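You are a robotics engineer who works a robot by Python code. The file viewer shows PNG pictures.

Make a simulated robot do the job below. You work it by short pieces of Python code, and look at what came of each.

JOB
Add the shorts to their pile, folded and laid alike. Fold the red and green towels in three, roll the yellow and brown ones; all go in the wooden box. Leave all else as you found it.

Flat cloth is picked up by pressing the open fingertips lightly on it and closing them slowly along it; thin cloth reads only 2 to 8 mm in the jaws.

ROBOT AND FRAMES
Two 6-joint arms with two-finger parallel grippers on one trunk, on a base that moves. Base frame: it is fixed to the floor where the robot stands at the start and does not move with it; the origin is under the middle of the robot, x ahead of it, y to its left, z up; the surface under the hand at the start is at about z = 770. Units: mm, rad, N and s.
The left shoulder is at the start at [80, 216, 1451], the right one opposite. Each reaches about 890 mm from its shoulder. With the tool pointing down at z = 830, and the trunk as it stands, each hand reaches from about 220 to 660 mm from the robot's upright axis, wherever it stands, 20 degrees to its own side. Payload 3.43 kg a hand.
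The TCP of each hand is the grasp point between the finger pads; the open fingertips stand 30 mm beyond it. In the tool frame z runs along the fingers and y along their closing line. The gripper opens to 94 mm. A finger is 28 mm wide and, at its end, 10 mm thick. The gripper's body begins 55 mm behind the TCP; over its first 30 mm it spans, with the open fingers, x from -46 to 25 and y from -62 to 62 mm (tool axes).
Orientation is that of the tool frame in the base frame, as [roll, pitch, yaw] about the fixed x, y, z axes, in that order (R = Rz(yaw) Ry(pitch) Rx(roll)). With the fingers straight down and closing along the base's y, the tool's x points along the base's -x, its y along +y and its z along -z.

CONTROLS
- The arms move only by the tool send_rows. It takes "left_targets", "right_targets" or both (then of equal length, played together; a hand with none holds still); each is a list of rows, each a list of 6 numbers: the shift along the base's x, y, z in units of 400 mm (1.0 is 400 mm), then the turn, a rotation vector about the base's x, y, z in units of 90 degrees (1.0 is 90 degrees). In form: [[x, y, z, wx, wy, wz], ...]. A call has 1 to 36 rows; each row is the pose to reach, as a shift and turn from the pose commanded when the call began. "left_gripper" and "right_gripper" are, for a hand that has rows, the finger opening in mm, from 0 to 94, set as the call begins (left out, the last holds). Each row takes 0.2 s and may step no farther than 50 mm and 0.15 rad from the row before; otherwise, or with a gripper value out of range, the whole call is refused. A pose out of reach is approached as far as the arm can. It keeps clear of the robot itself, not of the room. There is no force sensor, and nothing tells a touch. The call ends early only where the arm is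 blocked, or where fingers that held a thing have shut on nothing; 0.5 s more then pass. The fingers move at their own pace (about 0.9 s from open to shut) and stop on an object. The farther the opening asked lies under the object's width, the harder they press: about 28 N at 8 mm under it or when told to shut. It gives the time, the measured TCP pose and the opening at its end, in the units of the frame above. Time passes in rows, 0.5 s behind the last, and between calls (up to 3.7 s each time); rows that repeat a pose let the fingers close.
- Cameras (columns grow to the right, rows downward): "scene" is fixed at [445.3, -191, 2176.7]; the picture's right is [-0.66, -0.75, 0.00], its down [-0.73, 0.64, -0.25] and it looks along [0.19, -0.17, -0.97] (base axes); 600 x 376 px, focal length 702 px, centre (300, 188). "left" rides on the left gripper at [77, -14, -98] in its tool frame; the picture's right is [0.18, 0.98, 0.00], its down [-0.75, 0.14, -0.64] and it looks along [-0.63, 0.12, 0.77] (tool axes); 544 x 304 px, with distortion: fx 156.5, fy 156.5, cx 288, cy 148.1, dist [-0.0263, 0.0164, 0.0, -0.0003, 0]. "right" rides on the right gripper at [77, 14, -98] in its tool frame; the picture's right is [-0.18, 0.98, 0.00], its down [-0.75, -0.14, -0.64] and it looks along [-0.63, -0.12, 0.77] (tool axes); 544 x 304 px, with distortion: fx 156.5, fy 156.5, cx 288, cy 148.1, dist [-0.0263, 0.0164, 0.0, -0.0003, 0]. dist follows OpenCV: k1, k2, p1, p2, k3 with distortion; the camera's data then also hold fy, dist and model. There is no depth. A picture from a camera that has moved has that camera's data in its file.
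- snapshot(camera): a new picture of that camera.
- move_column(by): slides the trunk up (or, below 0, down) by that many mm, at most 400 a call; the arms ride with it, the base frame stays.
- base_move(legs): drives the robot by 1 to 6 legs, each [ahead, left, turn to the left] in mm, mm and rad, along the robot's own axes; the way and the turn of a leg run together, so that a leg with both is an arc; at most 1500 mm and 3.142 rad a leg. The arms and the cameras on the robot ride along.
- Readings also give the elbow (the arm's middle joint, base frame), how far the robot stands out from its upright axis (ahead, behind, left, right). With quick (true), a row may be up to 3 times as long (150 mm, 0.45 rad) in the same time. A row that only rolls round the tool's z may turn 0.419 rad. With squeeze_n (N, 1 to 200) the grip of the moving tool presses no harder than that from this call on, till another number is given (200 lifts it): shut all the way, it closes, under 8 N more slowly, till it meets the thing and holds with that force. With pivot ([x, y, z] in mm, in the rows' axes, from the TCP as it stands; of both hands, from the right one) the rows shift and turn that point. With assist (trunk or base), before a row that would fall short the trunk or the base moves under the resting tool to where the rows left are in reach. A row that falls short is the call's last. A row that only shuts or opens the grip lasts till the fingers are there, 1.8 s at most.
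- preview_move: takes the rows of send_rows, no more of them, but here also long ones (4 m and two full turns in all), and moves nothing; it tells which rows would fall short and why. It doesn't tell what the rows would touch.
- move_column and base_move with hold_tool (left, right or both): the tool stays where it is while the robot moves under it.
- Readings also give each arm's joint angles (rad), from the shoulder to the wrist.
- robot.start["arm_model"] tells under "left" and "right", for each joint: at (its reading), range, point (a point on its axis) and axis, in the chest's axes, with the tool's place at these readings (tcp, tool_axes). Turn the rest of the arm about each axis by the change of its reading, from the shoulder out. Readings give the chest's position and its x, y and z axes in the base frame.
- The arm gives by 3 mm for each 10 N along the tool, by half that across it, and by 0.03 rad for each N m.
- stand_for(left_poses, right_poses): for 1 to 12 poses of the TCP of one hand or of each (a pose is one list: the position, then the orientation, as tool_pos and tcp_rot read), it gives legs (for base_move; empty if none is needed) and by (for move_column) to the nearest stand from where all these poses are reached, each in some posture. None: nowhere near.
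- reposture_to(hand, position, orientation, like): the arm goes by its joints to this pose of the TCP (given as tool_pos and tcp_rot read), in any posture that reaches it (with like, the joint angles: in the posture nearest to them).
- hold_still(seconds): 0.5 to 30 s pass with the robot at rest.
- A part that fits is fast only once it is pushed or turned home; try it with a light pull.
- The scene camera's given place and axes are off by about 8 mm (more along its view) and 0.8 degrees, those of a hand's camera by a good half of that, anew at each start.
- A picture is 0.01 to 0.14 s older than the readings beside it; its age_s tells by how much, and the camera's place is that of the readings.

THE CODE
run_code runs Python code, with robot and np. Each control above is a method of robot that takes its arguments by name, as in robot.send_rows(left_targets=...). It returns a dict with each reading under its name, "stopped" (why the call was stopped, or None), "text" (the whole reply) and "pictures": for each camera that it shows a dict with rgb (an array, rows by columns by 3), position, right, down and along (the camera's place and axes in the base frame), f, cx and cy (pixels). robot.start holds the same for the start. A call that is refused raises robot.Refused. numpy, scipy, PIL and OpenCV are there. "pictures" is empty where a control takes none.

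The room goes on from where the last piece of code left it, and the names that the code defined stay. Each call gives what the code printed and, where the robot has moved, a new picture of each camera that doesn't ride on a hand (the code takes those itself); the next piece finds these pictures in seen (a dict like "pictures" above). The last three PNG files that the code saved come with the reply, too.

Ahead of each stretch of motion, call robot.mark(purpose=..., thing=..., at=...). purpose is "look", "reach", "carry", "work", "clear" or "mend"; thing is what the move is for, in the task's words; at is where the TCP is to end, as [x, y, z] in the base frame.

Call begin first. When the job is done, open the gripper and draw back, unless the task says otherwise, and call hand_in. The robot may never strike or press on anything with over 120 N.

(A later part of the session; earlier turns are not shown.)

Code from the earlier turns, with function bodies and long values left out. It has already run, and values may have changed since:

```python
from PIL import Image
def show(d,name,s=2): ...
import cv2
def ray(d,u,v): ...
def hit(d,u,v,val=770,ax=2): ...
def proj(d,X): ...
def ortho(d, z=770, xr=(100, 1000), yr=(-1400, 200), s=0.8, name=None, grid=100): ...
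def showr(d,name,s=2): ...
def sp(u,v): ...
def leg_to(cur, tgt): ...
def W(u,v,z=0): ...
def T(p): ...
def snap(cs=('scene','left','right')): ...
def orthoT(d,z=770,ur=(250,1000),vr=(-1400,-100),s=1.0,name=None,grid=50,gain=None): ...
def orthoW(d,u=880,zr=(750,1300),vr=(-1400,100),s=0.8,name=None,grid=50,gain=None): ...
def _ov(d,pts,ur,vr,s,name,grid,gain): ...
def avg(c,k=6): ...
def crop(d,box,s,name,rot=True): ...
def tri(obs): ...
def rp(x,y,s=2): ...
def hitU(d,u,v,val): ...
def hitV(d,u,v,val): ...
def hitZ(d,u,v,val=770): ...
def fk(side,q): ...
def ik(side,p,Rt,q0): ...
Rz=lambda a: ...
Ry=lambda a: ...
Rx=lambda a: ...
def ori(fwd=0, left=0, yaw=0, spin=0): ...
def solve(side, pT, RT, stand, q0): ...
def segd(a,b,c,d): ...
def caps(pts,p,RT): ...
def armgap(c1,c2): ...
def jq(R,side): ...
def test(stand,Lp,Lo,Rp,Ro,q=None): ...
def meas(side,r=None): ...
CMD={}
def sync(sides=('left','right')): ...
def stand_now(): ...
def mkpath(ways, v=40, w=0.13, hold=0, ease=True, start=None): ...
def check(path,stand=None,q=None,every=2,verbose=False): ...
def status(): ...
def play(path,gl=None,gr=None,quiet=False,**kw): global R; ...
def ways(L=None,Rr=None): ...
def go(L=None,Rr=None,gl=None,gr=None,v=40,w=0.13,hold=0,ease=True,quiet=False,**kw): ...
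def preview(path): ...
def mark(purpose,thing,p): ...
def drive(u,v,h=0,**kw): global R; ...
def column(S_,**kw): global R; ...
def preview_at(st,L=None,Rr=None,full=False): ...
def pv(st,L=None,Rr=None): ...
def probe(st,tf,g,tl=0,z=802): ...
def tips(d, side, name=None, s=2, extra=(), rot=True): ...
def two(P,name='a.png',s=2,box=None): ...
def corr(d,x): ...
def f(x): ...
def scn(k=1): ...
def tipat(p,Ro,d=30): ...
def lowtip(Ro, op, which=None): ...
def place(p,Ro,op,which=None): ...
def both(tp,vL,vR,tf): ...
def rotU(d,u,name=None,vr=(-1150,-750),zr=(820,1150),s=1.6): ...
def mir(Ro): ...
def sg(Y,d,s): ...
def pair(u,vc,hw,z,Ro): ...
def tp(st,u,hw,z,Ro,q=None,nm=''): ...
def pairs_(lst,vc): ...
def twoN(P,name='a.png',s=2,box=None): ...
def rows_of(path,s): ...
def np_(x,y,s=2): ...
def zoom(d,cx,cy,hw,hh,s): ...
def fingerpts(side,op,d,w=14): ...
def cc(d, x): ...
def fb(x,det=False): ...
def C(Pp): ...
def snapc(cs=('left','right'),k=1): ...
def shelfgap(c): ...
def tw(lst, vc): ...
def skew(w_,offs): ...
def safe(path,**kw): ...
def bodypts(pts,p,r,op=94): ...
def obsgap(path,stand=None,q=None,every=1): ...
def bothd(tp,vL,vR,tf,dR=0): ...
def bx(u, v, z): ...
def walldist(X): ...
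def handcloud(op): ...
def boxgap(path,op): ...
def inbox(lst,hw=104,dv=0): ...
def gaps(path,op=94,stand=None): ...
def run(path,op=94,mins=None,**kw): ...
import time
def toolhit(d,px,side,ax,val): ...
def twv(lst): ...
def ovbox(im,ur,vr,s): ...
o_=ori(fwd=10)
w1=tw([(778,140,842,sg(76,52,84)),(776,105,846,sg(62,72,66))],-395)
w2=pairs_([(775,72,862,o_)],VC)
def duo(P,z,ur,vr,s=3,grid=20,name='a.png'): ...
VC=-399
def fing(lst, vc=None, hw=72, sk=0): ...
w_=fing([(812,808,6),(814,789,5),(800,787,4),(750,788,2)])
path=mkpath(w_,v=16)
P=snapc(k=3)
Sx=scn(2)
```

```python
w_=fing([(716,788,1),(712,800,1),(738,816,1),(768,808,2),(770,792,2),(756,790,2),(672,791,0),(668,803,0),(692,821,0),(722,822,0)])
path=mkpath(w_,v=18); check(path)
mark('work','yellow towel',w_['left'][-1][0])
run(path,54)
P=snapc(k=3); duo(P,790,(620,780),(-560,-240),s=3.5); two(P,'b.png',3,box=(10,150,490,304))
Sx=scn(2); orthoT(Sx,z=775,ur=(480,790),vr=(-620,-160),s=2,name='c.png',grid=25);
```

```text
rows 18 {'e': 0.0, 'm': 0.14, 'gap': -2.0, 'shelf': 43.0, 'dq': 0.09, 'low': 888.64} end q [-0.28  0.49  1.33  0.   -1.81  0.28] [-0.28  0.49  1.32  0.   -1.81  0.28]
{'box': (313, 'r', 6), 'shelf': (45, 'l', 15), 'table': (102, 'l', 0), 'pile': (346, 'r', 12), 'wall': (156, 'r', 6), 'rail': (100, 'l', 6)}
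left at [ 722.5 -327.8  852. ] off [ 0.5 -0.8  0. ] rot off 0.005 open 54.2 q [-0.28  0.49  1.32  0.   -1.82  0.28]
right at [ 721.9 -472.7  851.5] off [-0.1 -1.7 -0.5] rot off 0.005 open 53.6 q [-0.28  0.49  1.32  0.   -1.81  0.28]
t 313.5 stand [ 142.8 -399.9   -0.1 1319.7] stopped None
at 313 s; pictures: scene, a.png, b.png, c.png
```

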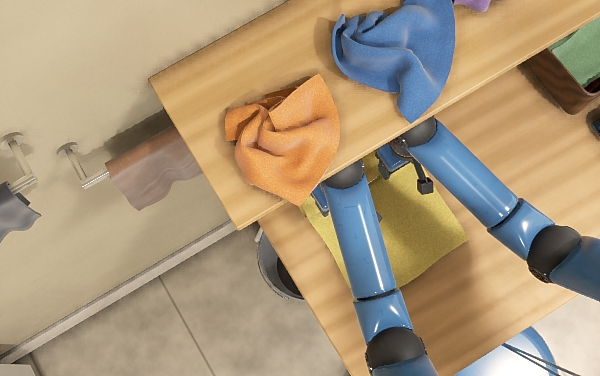

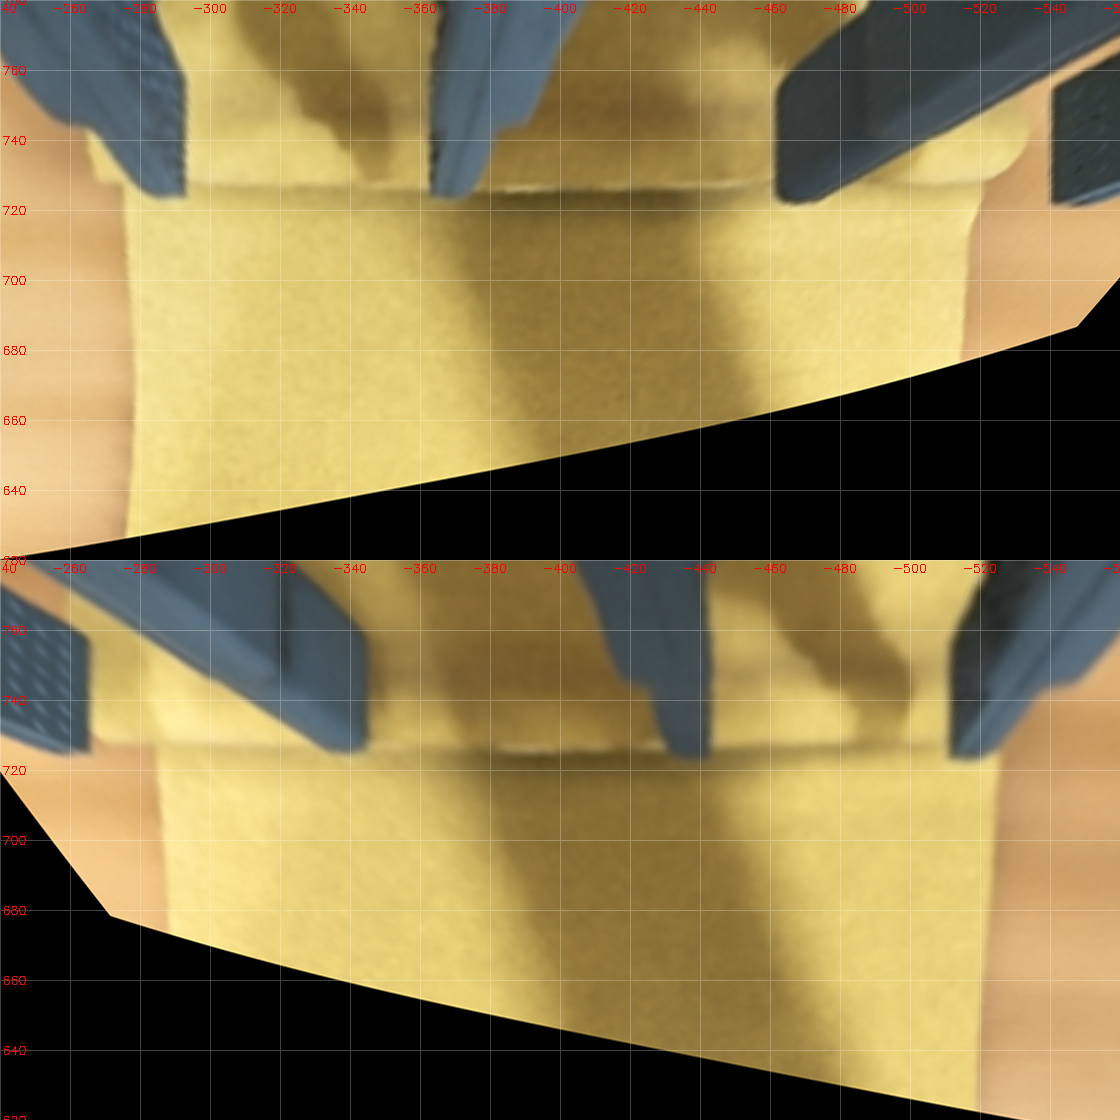

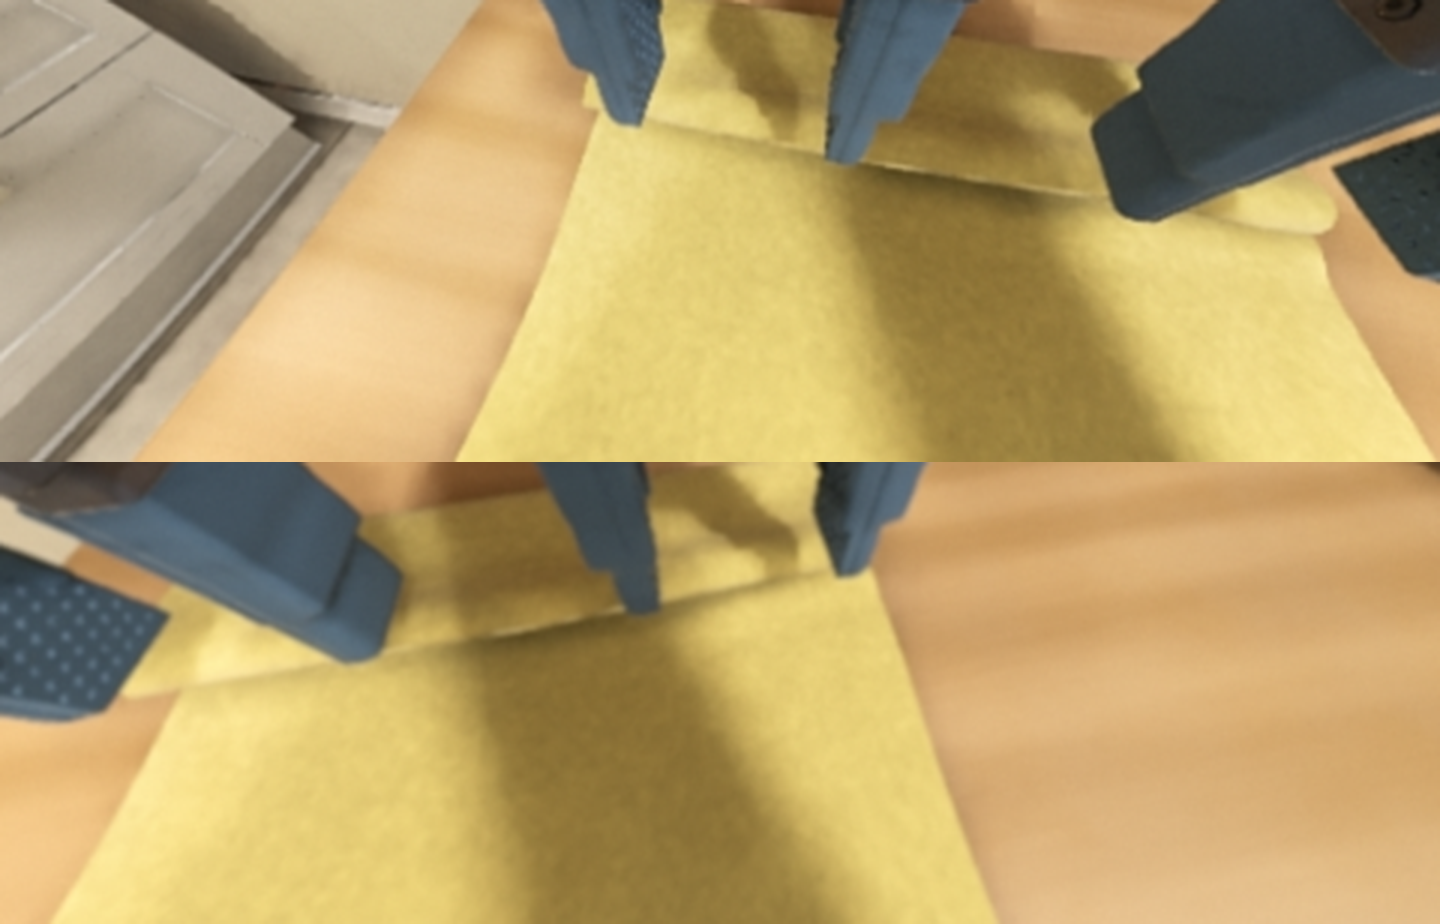

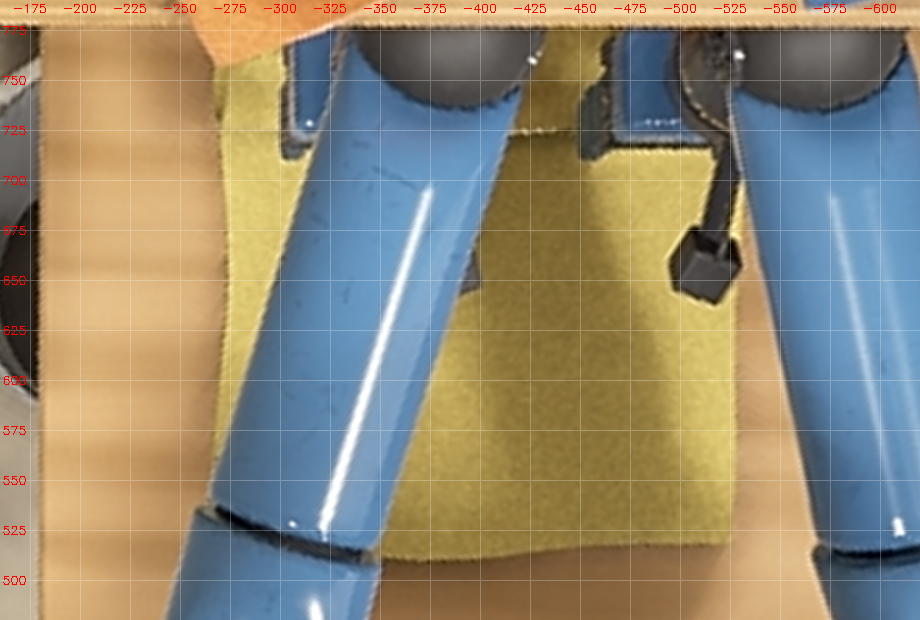

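```python
w_=fing([(770,812,2),(783,796,2),(782,785,2),(768,783,2),(700,783.5,0)])
path=mkpath(w_,v=16); check(path)
mark('work','yellow towel',w_['left'][-1][0])
run(path,54)
P=snapc(k=3); duo(P,785,(640,800),(-560,-240),s=3.5); two(P,'b.png',3,box=(10,130,490,304))
Sx=scn(2); orthoT(Sx,z=775,ur=(480,790),vr=(-620,-160),s=2,name='c.png',grid=25);
```

```text
rows 12 {'e': 0.0, 'm': 0.22, 'gap': -2.0, 'shelf': 43.38, 'dq': 0.09, 'low': 883.45} end q [-0.29  0.41  1.33  0.   -1.74  0.29] [-0.3   0.41  1.32  0.   -1.73  0.29]
{'box': (312, 'r', 4), 'shelf': (45, 'l', 0), 'table': (97, 'l', 6), 'pile': (350, 'r', 11), 'wall': (142, 'r', 4), 'rail': (89, 'l', 4)}
left at [ 700.4 -328.1  814. ] off [ 0.4 -1.1  0.5] rot off 0.005 open 54.2 q [-0.29  0.41  1.33  0.   -1.74  0.3 ]
right at [ 699.9 -472.3  813.6] off [-0.1 -1.3  0.1] rot off 0.004 open 53.4 q [-0.29  0.42  1.32  0.   -1.74  0.3 ]
t 316.4 stand [ 142.6 -399.9   -0.1 1319.7] stopped None
at 316 s; pictures: scene, a.png, b.png, c.png
```

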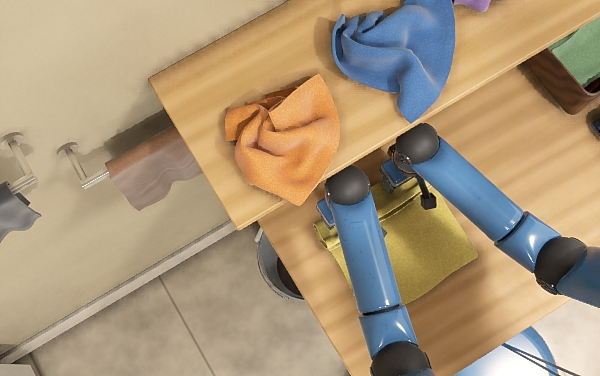

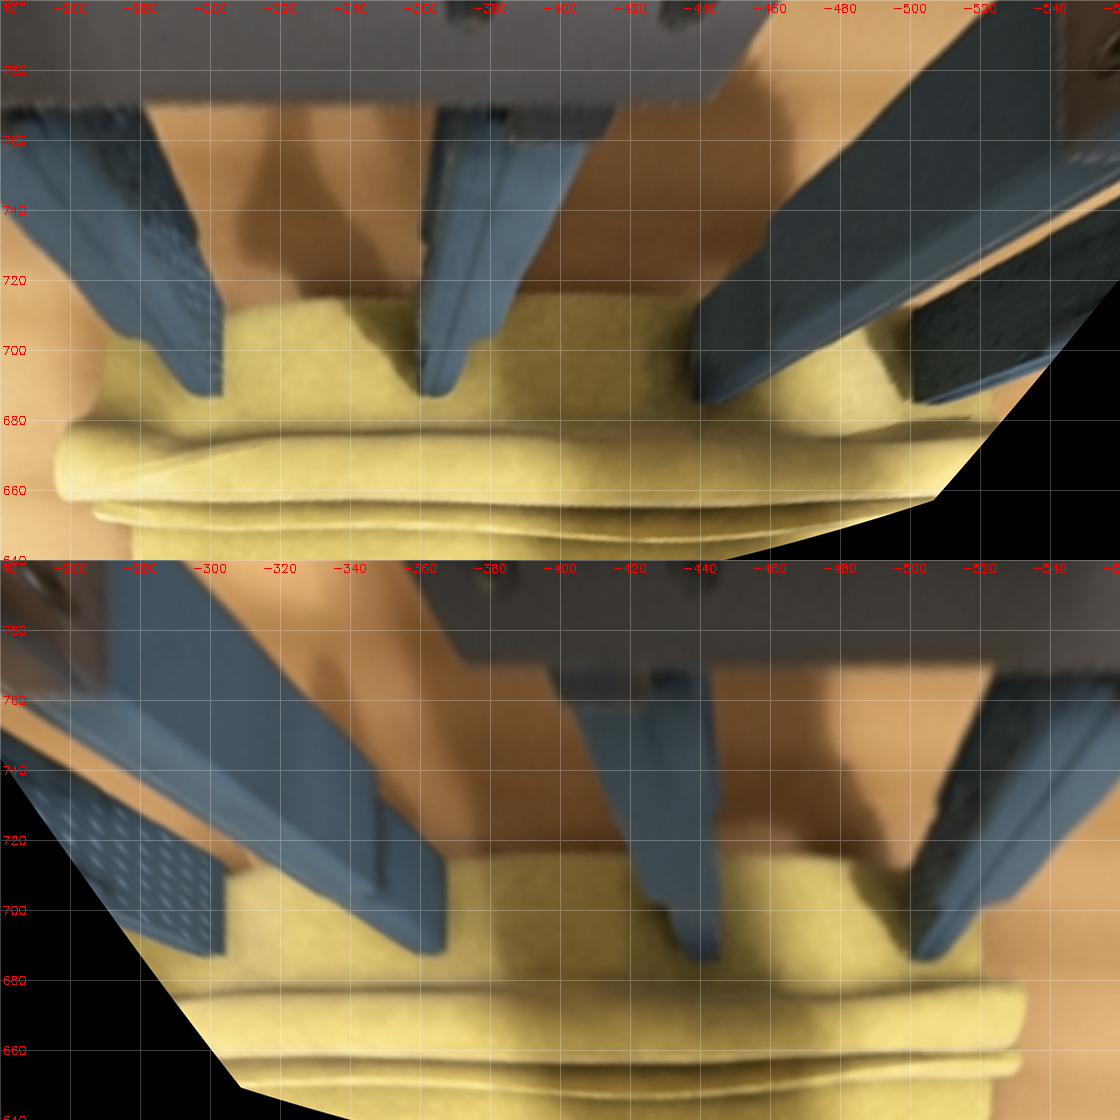

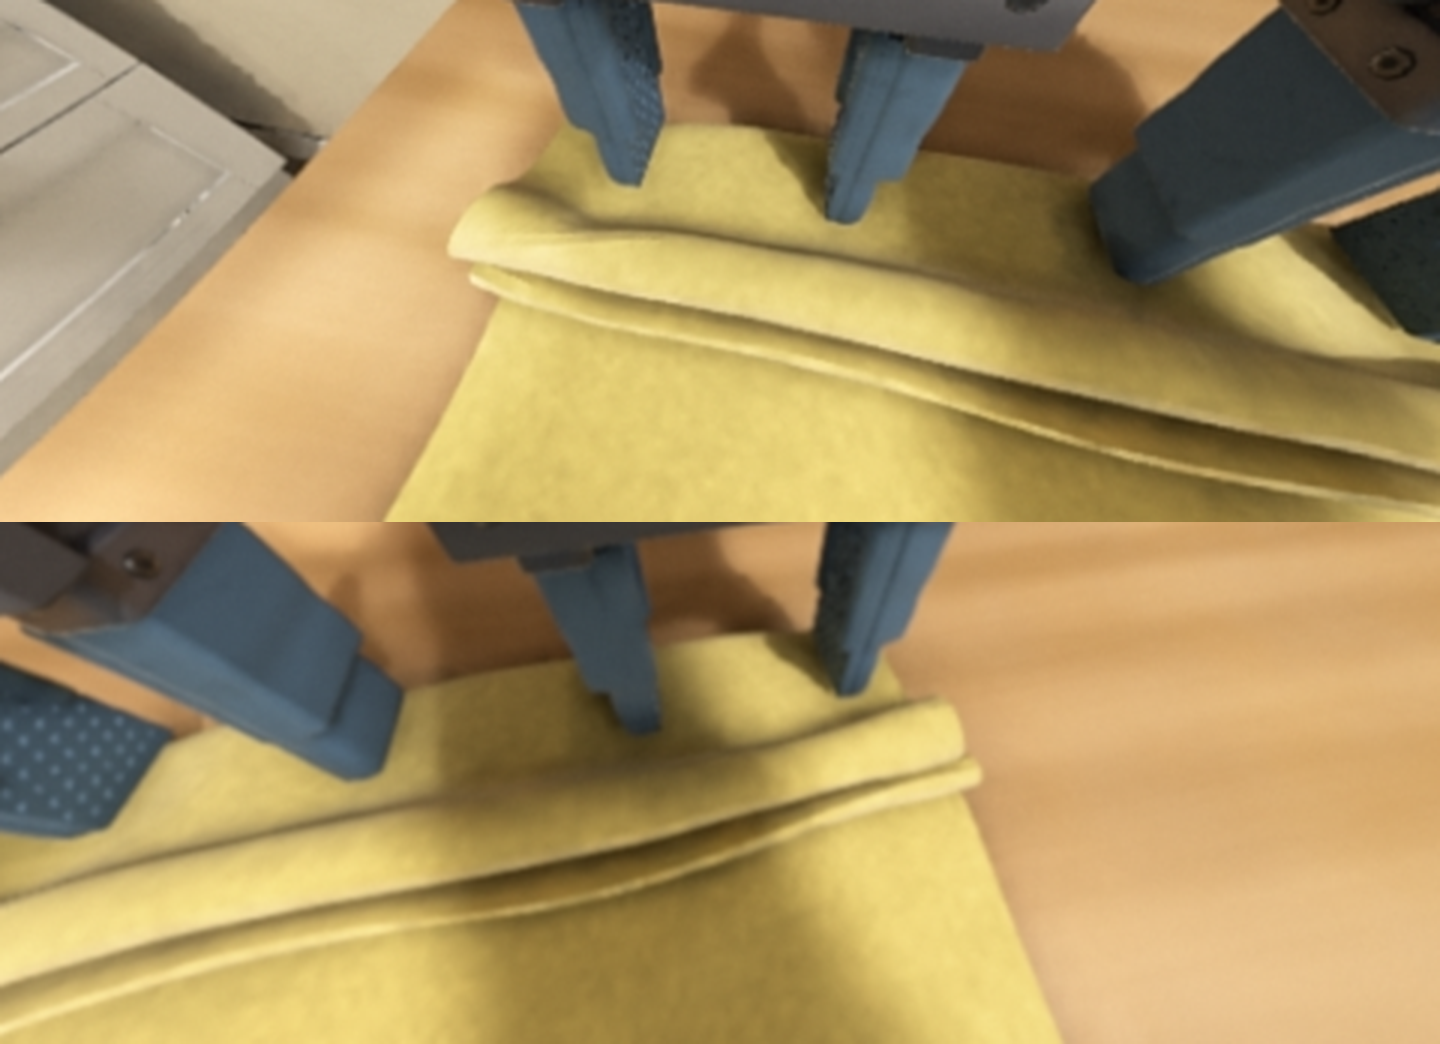

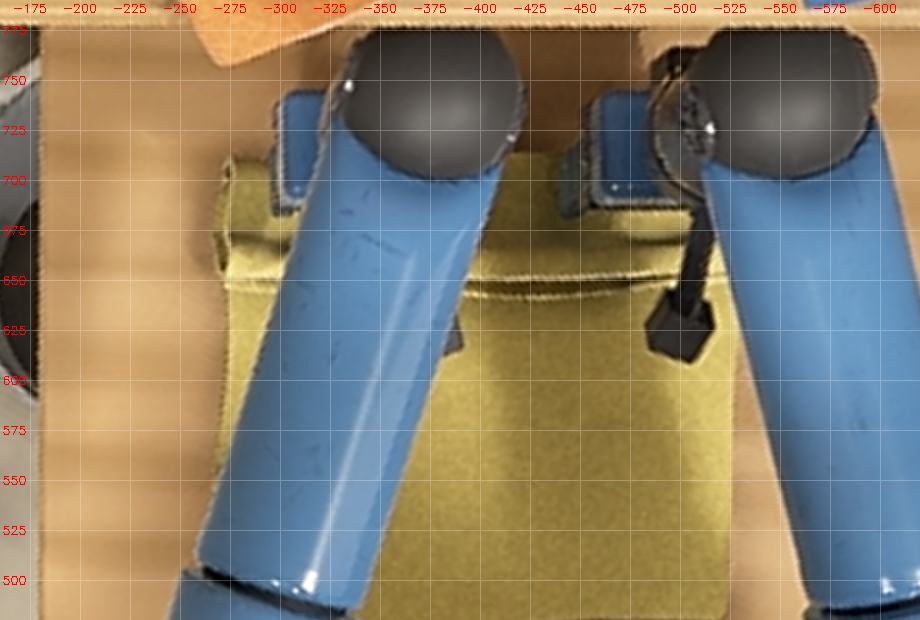

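```python
w_=fing([(740,783.5,0),(772,783.5,2)])
path=mkpath(w_,v=18)
mark('mend','yellow towel',w_['left'][-1][0])
run(path,54)
P=snapc(k=3); duo(P,785,(670,830),(-560,-240),s=3.5); two(P,'b.png',3,box=(10,130,490,304))
Sx=scn(3); orthoT(Sx,z=775,ur=(460,790),vr=(-620,-160),s=2,name='c.png',grid=25);
```

```text
{'box': (312, 'r', 5), 'shelf': (84, 'r', 5), 'table': (98, 'r', 5), 'pile': (351, 'r', 0), 'wall': (153, 'r', 5), 'rail': (105, 'l', 5)}
left at [ 771.1 -328.5  814. ] off [ 0.1 -1.5  0.5] rot off 0.003 open 54.2 q [-0.26  0.62  0.97 -0.01 -1.56  0.26]
right at [ 771.4 -472.5  813.9] off [ 0.4 -1.5  0.4] rot off 0.004 open 53.4 q [-0.26  0.63  0.97 -0.01 -1.56  0.26]
t 318.0 stand [ 142.  -400.    -0.1 1319.7] stopped None
at 318 s; pictures: scene, a.png, b.png, c.png
```

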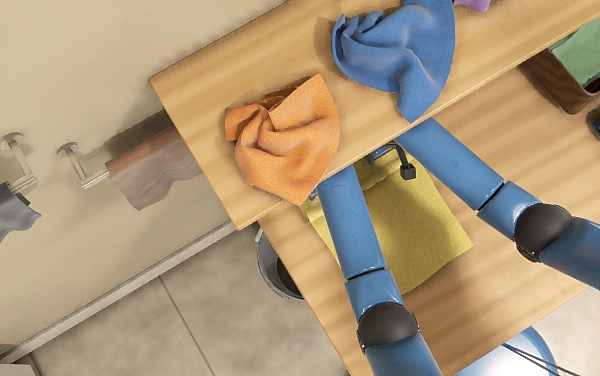

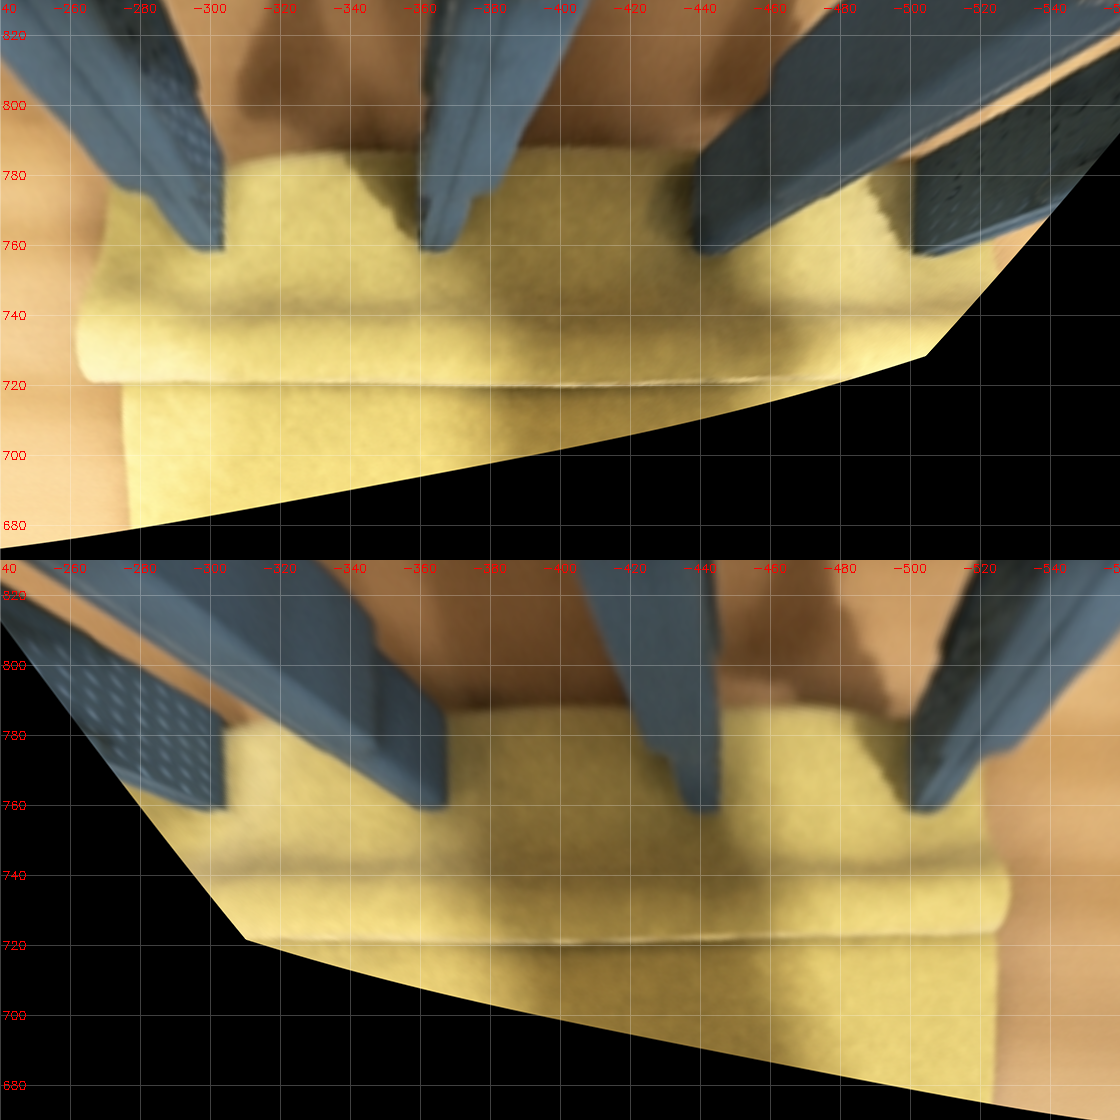

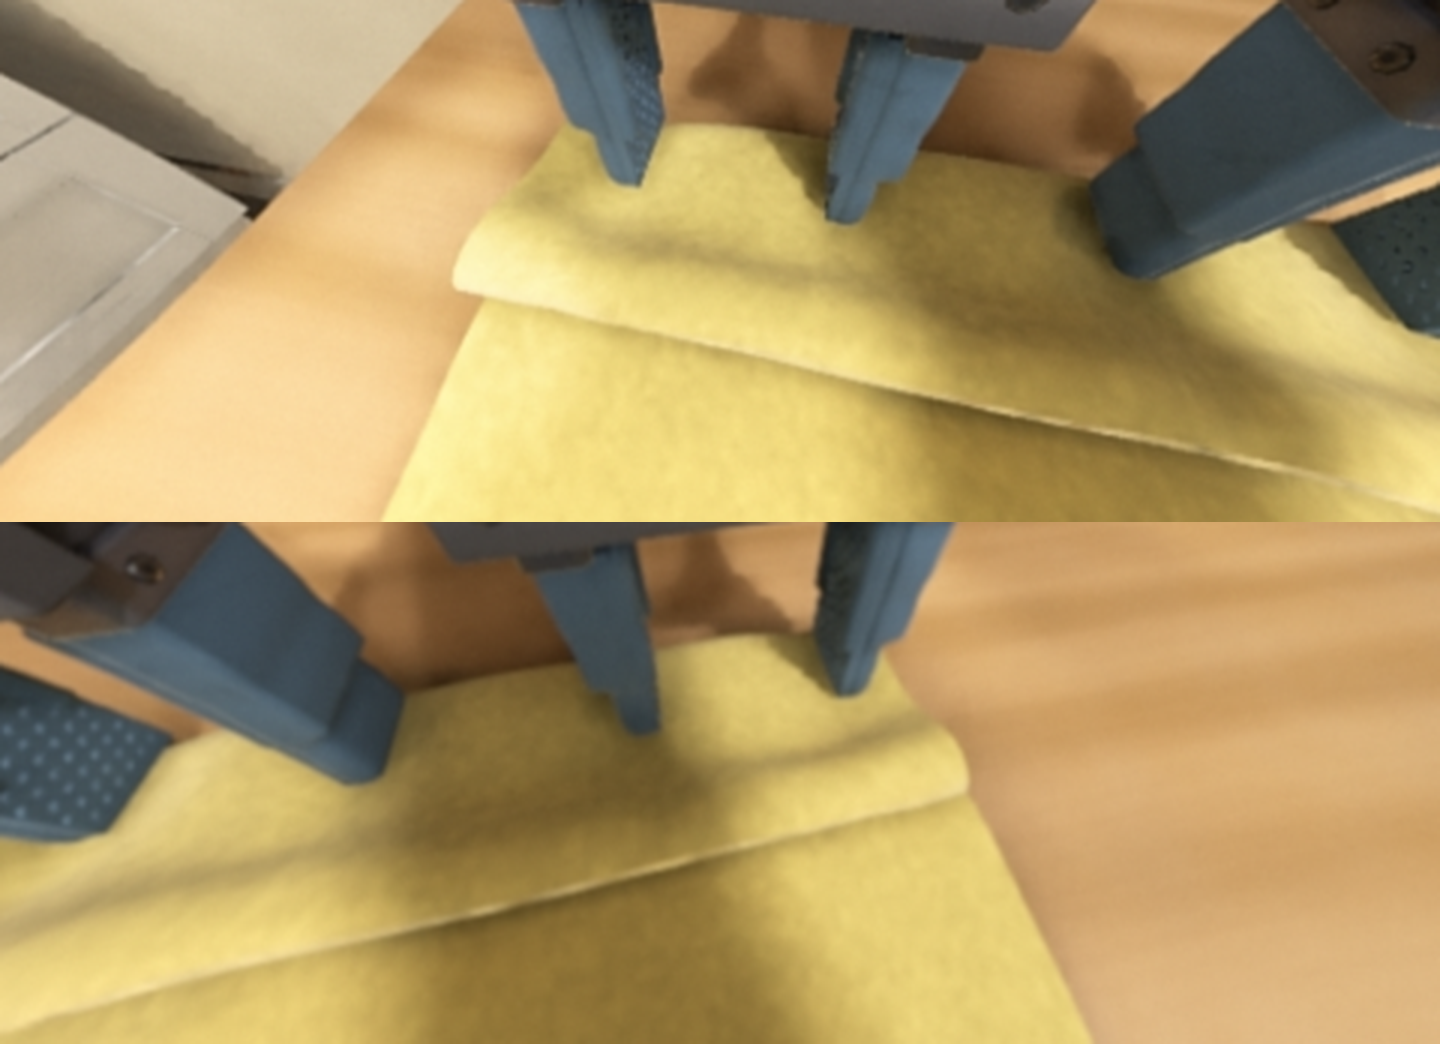

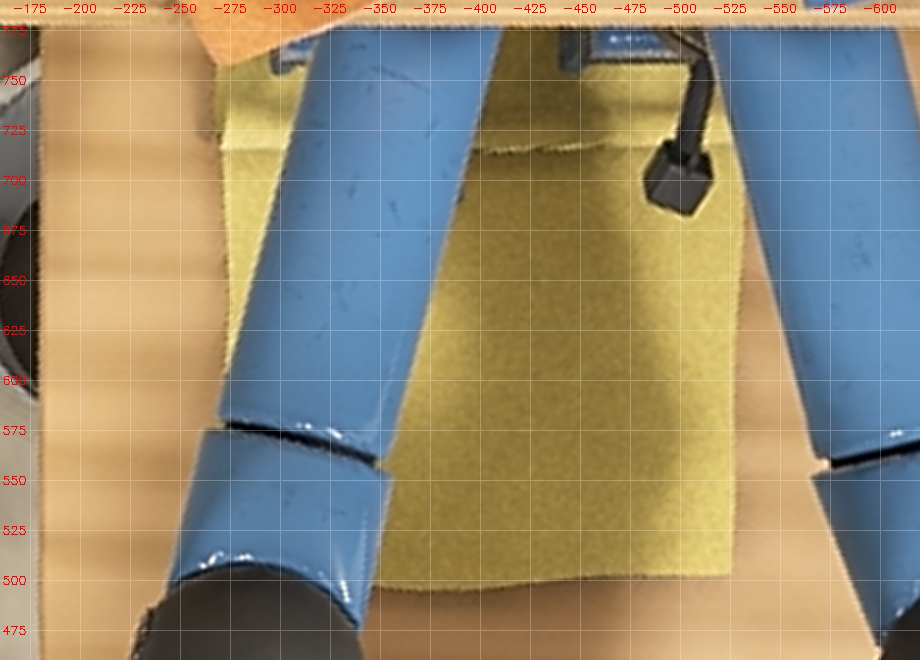

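```python
w_=fing([(772,786.6,2),(760,786.6,2),(706,786.6,0)])
path=mkpath(w_,v=14)
mark('work','yellow towel',w_['left'][-1][0])
run(path,54)
P=snapc(k=3); duo(P,785,(630,790),(-560,-240),s=3.5); two(P,'b.png',3,box=(10,130,490,304))
Sx=scn(3); orthoT(Sx,z=775,ur=(460,790),vr=(-620,-160),s=2,name='c.png',grid=25);
```

```text
{'box': (313, 'r', 0), 'shelf': (80, 'l', 2), 'table': (101, 'r', 2), 'pile': (351, 'r', 6), 'wall': (155, 'r', 0), 'rail': (105, 'l', 0)}
left at [ 706.4 -328.4  817. ] off [ 0.4 -1.4  0.4] rot off 0.005 open 54.2 q [-0.29  0.43  1.31 -0.   -1.73  0.29]
right at [ 706.  -472.6  816.5] off [-0.  -1.6 -0.1] rot off 0.002 open 53.6 q [-0.29  0.43  1.31  0.   -1.74  0.29]
t 319.9 stand [ 142.5 -400.    -0.1 1319.7] stopped None
at 320 s; pictures: scene, a.png, b.png, c.png
```

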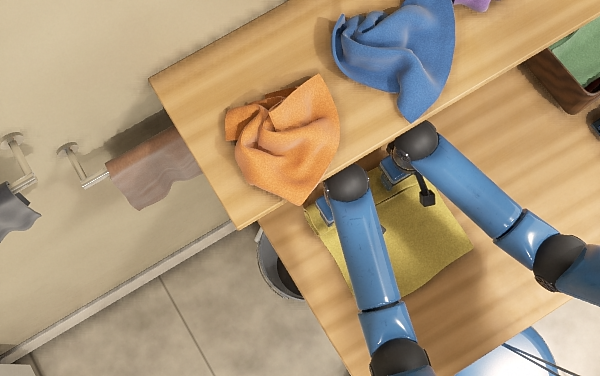

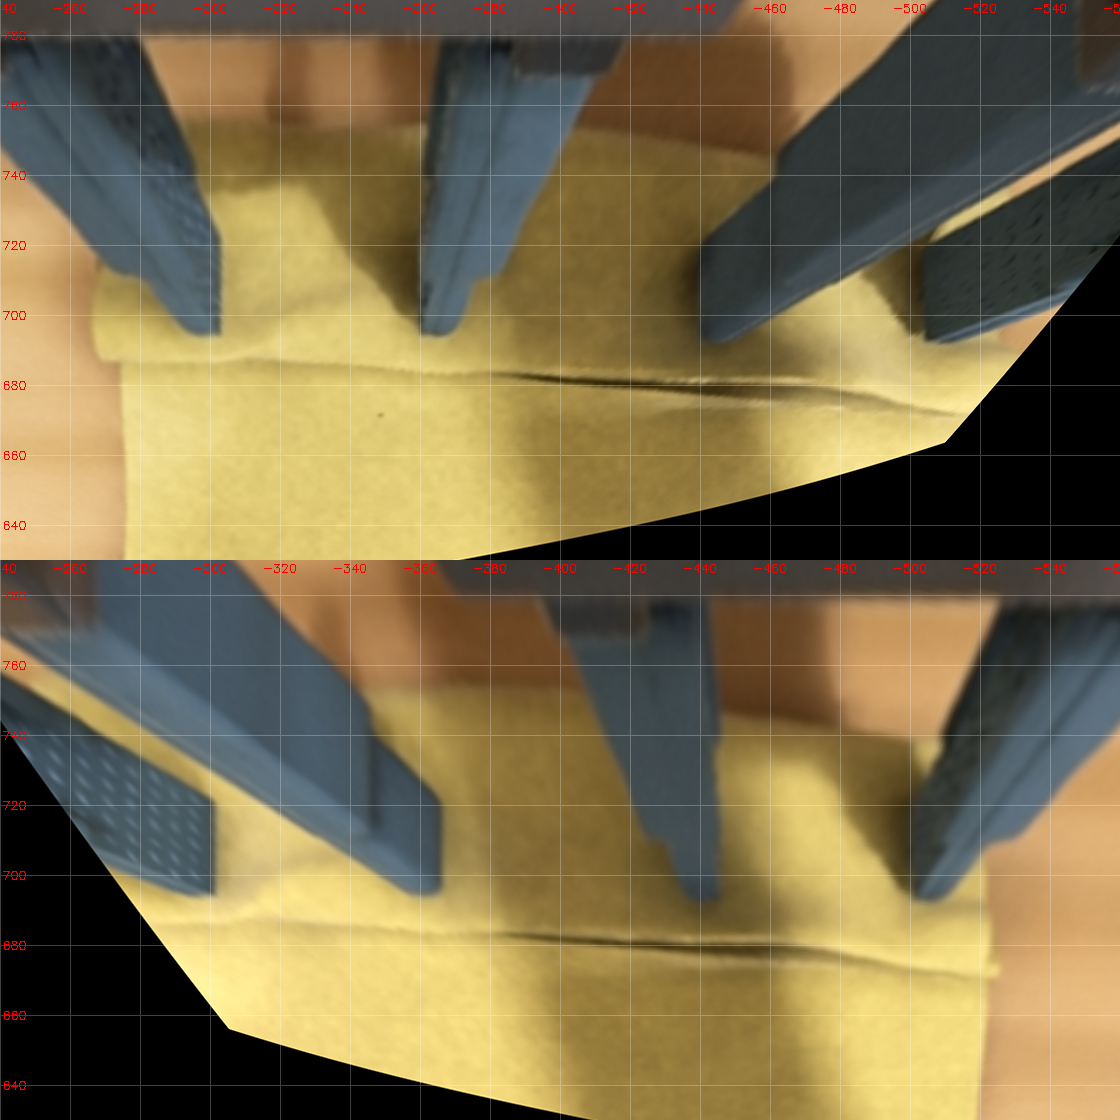

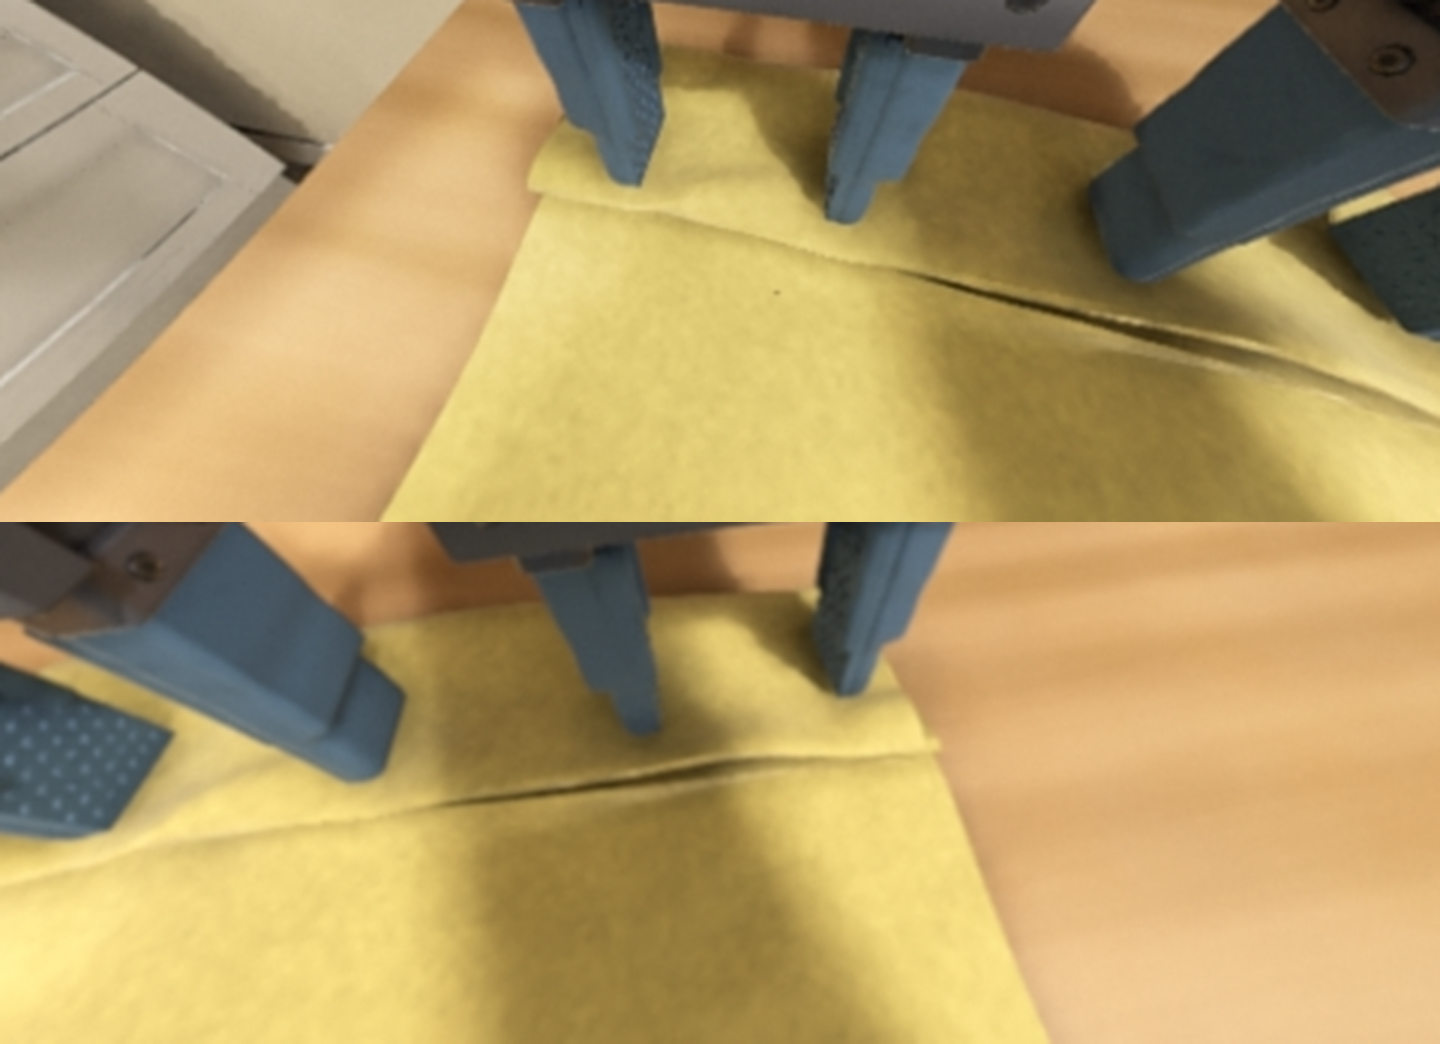

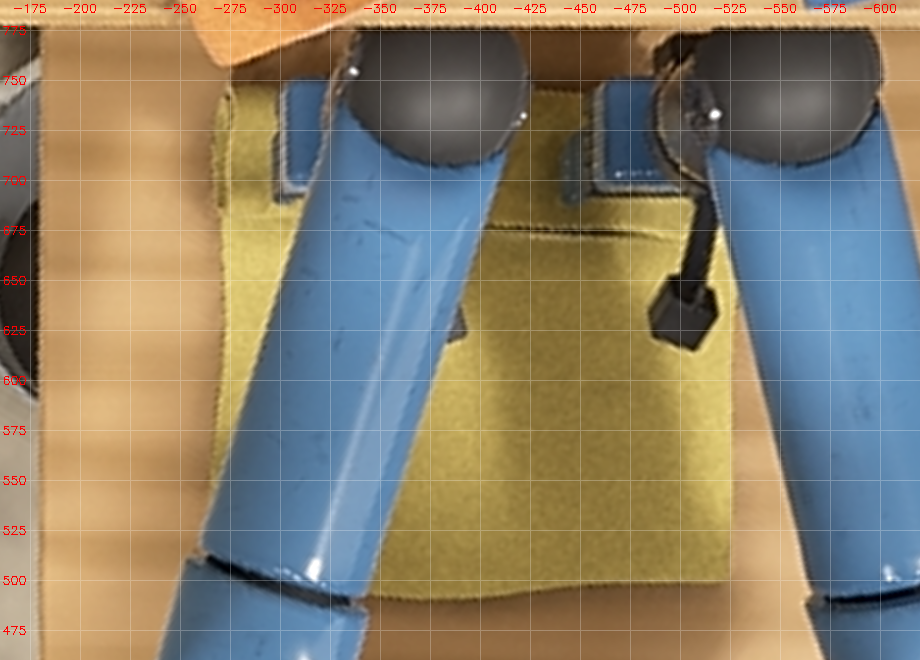

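```python
import importlib.util, os
for m_ in('numba','jax','torch','cffi','scipy'):
    print(m_, importlib.util.find_spec(m_) is not None)
print(os.cpu_count(), np.__version__)
Sx=scn(6); orthoT(Sx,z=778,ur=(650,780),vr=(-320,-240),s=8,name='c.png',grid=10);
```

```text
numba False
jax False
torch False
cffi False
scipy True
2 2.3.5
at 320 s; pictures: c.png
```

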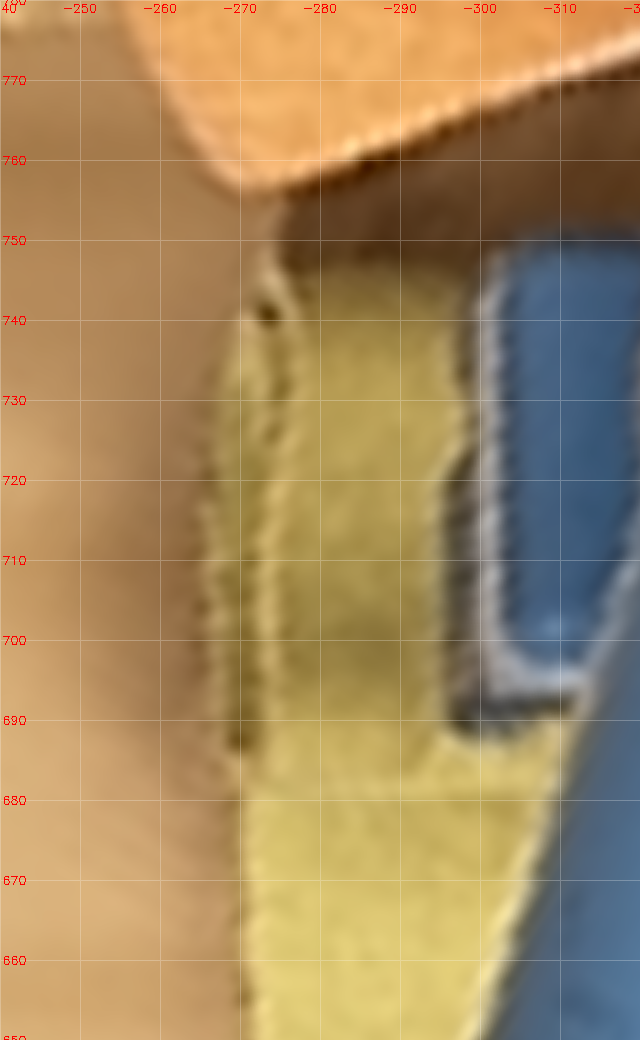

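```python
from scipy.linalg import cho_factor, cho_solve
class Cl:
    def __init__(s,X,c=9.5,t=3.5,mt=0.28,mc=0.6,mf=1.0,kf=60):
        s.X=X.copy(); s.N=len(X); s.h=np.linalg.norm(np.diff(X,axis=0),axis=1).mean(); s.B=c**3; s.t=t; s.mt,s.mc,s.mf,s.kf=mt,mc,mf,kf
        s.F=[]; I=np.arange(s.N); s.far=(np.abs(I[:,None]-(I[None,:-1]+.5))>2); s.V=np.zeros_like(X); s.pin=None
    def step(s,F=(),it=14,pin=None):
        # F: list of (cx,cz,ang,hx,hz) rounded boxes
        N=s.N;h=s.h;t=s.t;X0=s.X;X=X0+0.7*np.clip(s.V,-1,1);Fo=s.F if len(s.F)==len(F) else F
        for k_ in range(it):
            e=np.diff(X,axis=0);L=np.linalg.norm(e,axis=1);tt=e/L[:,None];nn=np.c_[-tt[:,1],tt[:,0]]
            H=np.zeros((2*N,2*N));g=np.zeros(2*N)
            def add(idx,vec,kk,ff):
                # idx m x q nodes, vec m x q x 2
                m=len(idx)
                if m==0: return
                d=(idx[:,:,None]*2+np.arange(2)).reshape(m,-1);v=vec.reshape(m,-1)
                g[:]+=np.bincount(d.ravel(),(v*ff[:,None]).ravel(),2*N)
                H[:]+=np.bincount((d[:,:,None]*2*N+d[:,None,:]).ravel(),(v[:,:,None]*v[:,None,:]*kk[:,None,None]).ravel(),4*N*N).reshape(2*N,2*N)
            I=np.arange(N);ks=1500.
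            A=[];
            def q3(idx,vec):
                m,q=idx.shape
                if q<3: idx=np.c_[idx,np.repeat(idx[:,:1],3-q,1)];vec=np.concatenate([vec,np.zeros((m,3-q,2))],1)
                return idx,vec
            def put(idx,vec,kk,ff): A.append((*q3(idx,vec),np.broadcast_to(kk,len(idx)),np.broadcast_to(ff,len(idx))))
            i2=np.c_[I[:-1],I[1:]];Tn=ks*(L-h)
            put(i2,np.stack([-tt,tt],1),ks,Tn);put(i2,np.stack([-nn,nn],1),np.maximum(Tn,0)/L,0.)
            th_=np.arctan2(tt[:-1,0]*tt[1:,1]-tt[:-1,1]*tt[1:,0],(tt[:-1]*tt[1:]).sum(1));a=nn[:-1]/L[:-1,None];b=nn[1:]/L[1:,None]
            put(np.c_[I[:-2],I[1:-1],I[2:]],np.stack([a,-a-b,b],1),s.B/h,s.B/h*th_)
            D=X-X0
            def con(idx,w,nv,pen,kk,mu,mv=0.):
                lam=kk*np.maximum(pen,0);put(idx,w[:,:,None]*nv[:,None,:],kk*np.where(pen>0,1,.15),-lam)
                tv=np.c_[-nv[:,1],nv[:,0]];sl=(((w[:,:,None]*D[idx]).sum(1)-mv)*tv).sum(1);kf=mu*lam/np.sqrt(sl**2+.015**2)
                put(idx,w[:,:,None]*tv[:,None,:],kf*np.where(np.abs(sl)>.05,.6,1),kf*sl)
            pen=t/2-X[:,1];m=pen>-.1
            con(I[m][:,None],np.ones((m.sum(),1)),np.tile([0,1.],(m.sum(),1)),pen[m],60.,s.mt)
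            rr=X[:,None]-X[None,:-1];ii,jj=np.nonzero(s.far&(((rr-e/2)**2).sum(2)<(t+h*.6+.2)**2))
            if len(ii):
                al=np.clip((rr[ii,jj]*tt[jj]).sum(1)/L[jj],0,1);dv=rr[ii,jj]-al[:,None]*e[jj];d=np.linalg.norm(dv,axis=1)+1e-9;m=(d<t+.1)&((al<1)|(jj==N-2))
                con(np.c_[ii,jj,jj+1][m],np.c_[np.ones(len(al)),al-1,-al][m],(dv/d[:,None])[m],(t-d)[m],40.,s.mc)
            s.fo=[]
            for f,fo in zip(F,Fo):
                Rm=np.array([[np.cos(f[2]),-np.sin(f[2])],[np.sin(f[2]),np.cos(f[2])]]);Ro=np.array([[np.cos(fo[2]),-np.sin(fo[2])],[np.sin(fo[2]),np.cos(fo[2])]])
                Pm=np.r_[X,(X[:-1]+X[1:])/2];id_=np.r_[np.c_[I,I],i2];lo=(Pm-f[:2])@Rm;cl=np.clip(lo,-(np.array(f[3:5])-2),np.array(f[3:5])-2);dv=lo-cl;d=np.linalg.norm(dv,axis=1)+1e-9;pen=2+t/2-d;m=pen>-.1
                nv=(dv/d[:,None])[m]@Rm.T;mv=Pm[m]-(lo[m]@Ro.T+fo[:2])
                con(id_[m],np.full((m.sum(),2),.5),nv,pen[m],s.kf,s.mf,mv);s.fo.append((s.kf*np.maximum(pen[m],0)).sum())
            add(*[np.concatenate([a[k] for a in A]) for k in range(4)])
            g[1::2]+=h;g+=.15*D.ravel();H[np.diag_indices(2*N)]+=.15+.3
            if pin is not None:
                d=(pin[0][:,None]*2+np.arange(2)).ravel();g[d]+=500*(X[pin[0]]-pin[1]).ravel();H[d,d]+=500
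            dx=-cho_solve(cho_factor(H,check_finite=False),g,check_finite=False).reshape(N,2);mx=np.abs(dx).max();X=X+dx*min(1,.6/mx)
            if mx<.01: break
        s.V=X-X0;s.X=X;s.F=[np.array(f,float) for f in F]
    def move(s,keys,fn,ds=0.7):
        keys=np.array(keys,float)
        for a,b in zip(keys[:-1],keys[1:]):
            m=max(1,int(np.ceil(np.abs(b-a).max()/ds)))
            for k in range(1,m+1): s.step([np.array(f,float) for f in fn(a+(b-a)*k/m)])
    def settle(s,m=25):
        for k in range(m): s.step([])
    def copy(s):
        import copy; return copy.deepcopy(s)
    def pic(s,u0,u1,sc=3,zh=70,txt=''):
        im=np.full((int(zh*sc),int((u1-u0)*sc),3),255,np.uint8);f=lambda P:np.c_[(P[:,0]-u0)*sc,(zh-4-P[:,1])*sc].round().astype(np.int32)
        cv2.polylines(im,[f(np.array([[u0,0],[u1,0]]))],False,(120,80,40),1);cv2.polylines(im,[f(s.X)],False,(210,180,0),max(1,int(s.t*sc)-3),cv2.LINE_AA)
        for b in s.F:
            Rm=np.array([[np.cos(b[2]),-np.sin(b[2])],[np.sin(b[2]),np.cos(b[2])]]);cv2.polylines(im,[f(np.array([[-1,-1],[1,-1],[1,1],[-1,1]])*b[3:5]@Rm.T+b[:2])],True,(0,0,200),1)
        cv2.putText(im,txt,(3,12),0,.4,(0,0,0),1);return im
def pack(Wd,flap,L=415,far=400,t=3.5,h=5.):
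    # tail toward -u, far nose at u=far; inner flap pointing to the far nose
    r1=9.;r2=r1-t/2;P=[[far-L,t/2]];cx=far-r1-t/2;P+=[[cx+r1*np.sin(a),t/2+r1-r1*np.cos(a)] for a in np.linspace(0,np.pi,20)]
    c2=far-Wd+r2+t/2;P+=[[c2-r2*np.sin(a),t/2+2*r1-r2+r2*np.cos(a)] for a in np.linspace(0,np.pi,20)];P+=[[far-Wd+flap,1.5*t]]
    P=np.array(P)[::-1];sl=np.r_[0,np.cumsum(np.linalg.norm(np.diff(P,axis=0),axis=1))];q=np.linspace(0,L,int(round(L/h))+1)
    return np.c_[np.interp(q,sl,P[:,0]),np.interp(q,sl,P[:,1])]
def dims(c):
    X=c.X;up=X[X[:,1]>c.t*1.2];e=np.diff(X,axis=0);an=np.unwrap(np.arctan2(e[:,1],e[:,0]))
    return 'u %.0f..%.0f w %.0f h %.0f tail %.0f turns %.1f'%(up[:,0].min()-c.t/2,up[:,0].max()+c.t/2,np.ptp(up[:,0])+c.t,X[:,1].max()+c.t/2,X[-1,0],abs(an[0]-an[-1])/2/np.pi)
wide=lambda k:[(k[0],k[1]+20,0,14,20)]
t0=time.time();c0=Cl(pack(62,30));c0.settle();ims_=[c0.pic(260,420,txt=dims(c0))]
for z_ in(17,15,12.5):
    c1=c0.copy();c1.move([(392,30),(392,z_),(330,z_)],wide,1.0);ims_.append(c1.pic(260,420,txt='z%g '%z_+dims(c1)))
print(time.time()-t0);Image.fromarray(np.vstack([np.hstack(ims_[:2]),np.hstack(ims_[2:])])).save('a.png')
```

```text
0.31858134269714355
at 320 s; pictures: a.png
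```

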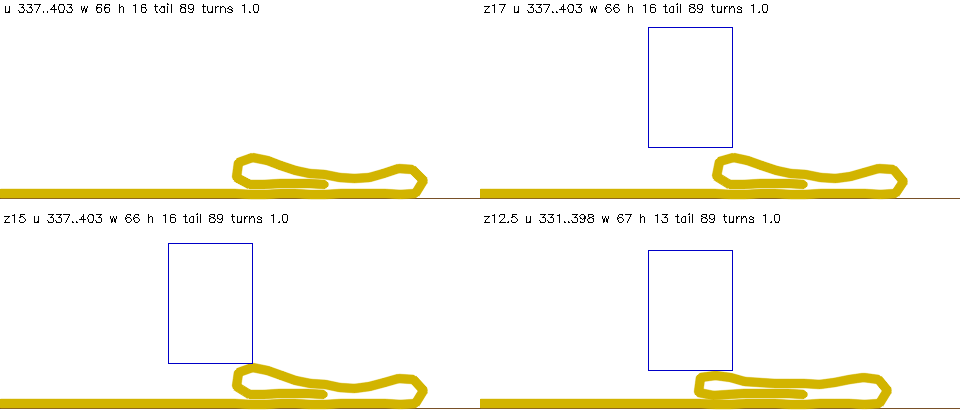

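```python
rows_=[]
import time as _t
t0=_t.perf_counter()
for cc_,mt_ in((12,.3),(14,.3),(14,.2)):
    c0=Cl(pack(62,30),c=cc_,mt=mt_);c0.settle();ims_=[c0.pic(260,420,2.5,50,txt=dims(c0))]
    c1=c0.copy();c1.move([(392,30),(392,16),(330,16),(296,17),(296,30)],wide,1.0);c1.settle();ims_.append(c1.pic(260,420,2.5,50,txt=dims(c1)))
    for z_ in(15.5,12.5):
        c2=c1.copy();u_=c2.X[:,0].max()-10;c2.move([(u_,30),(u_,z_),(u_-70,z_)],wide,1.0);ims_.append(c2.pic(230,390,2.5,50,txt='z%g '%z_+dims(c2)))
    rows_.append(np.hstack(ims_))
print(_t.perf_counter()-t0);Image.fromarray(np.vstack(rows_)).save('a.png')
```

```text
4.10349050500372
at 320 s; pictures: a.png
```

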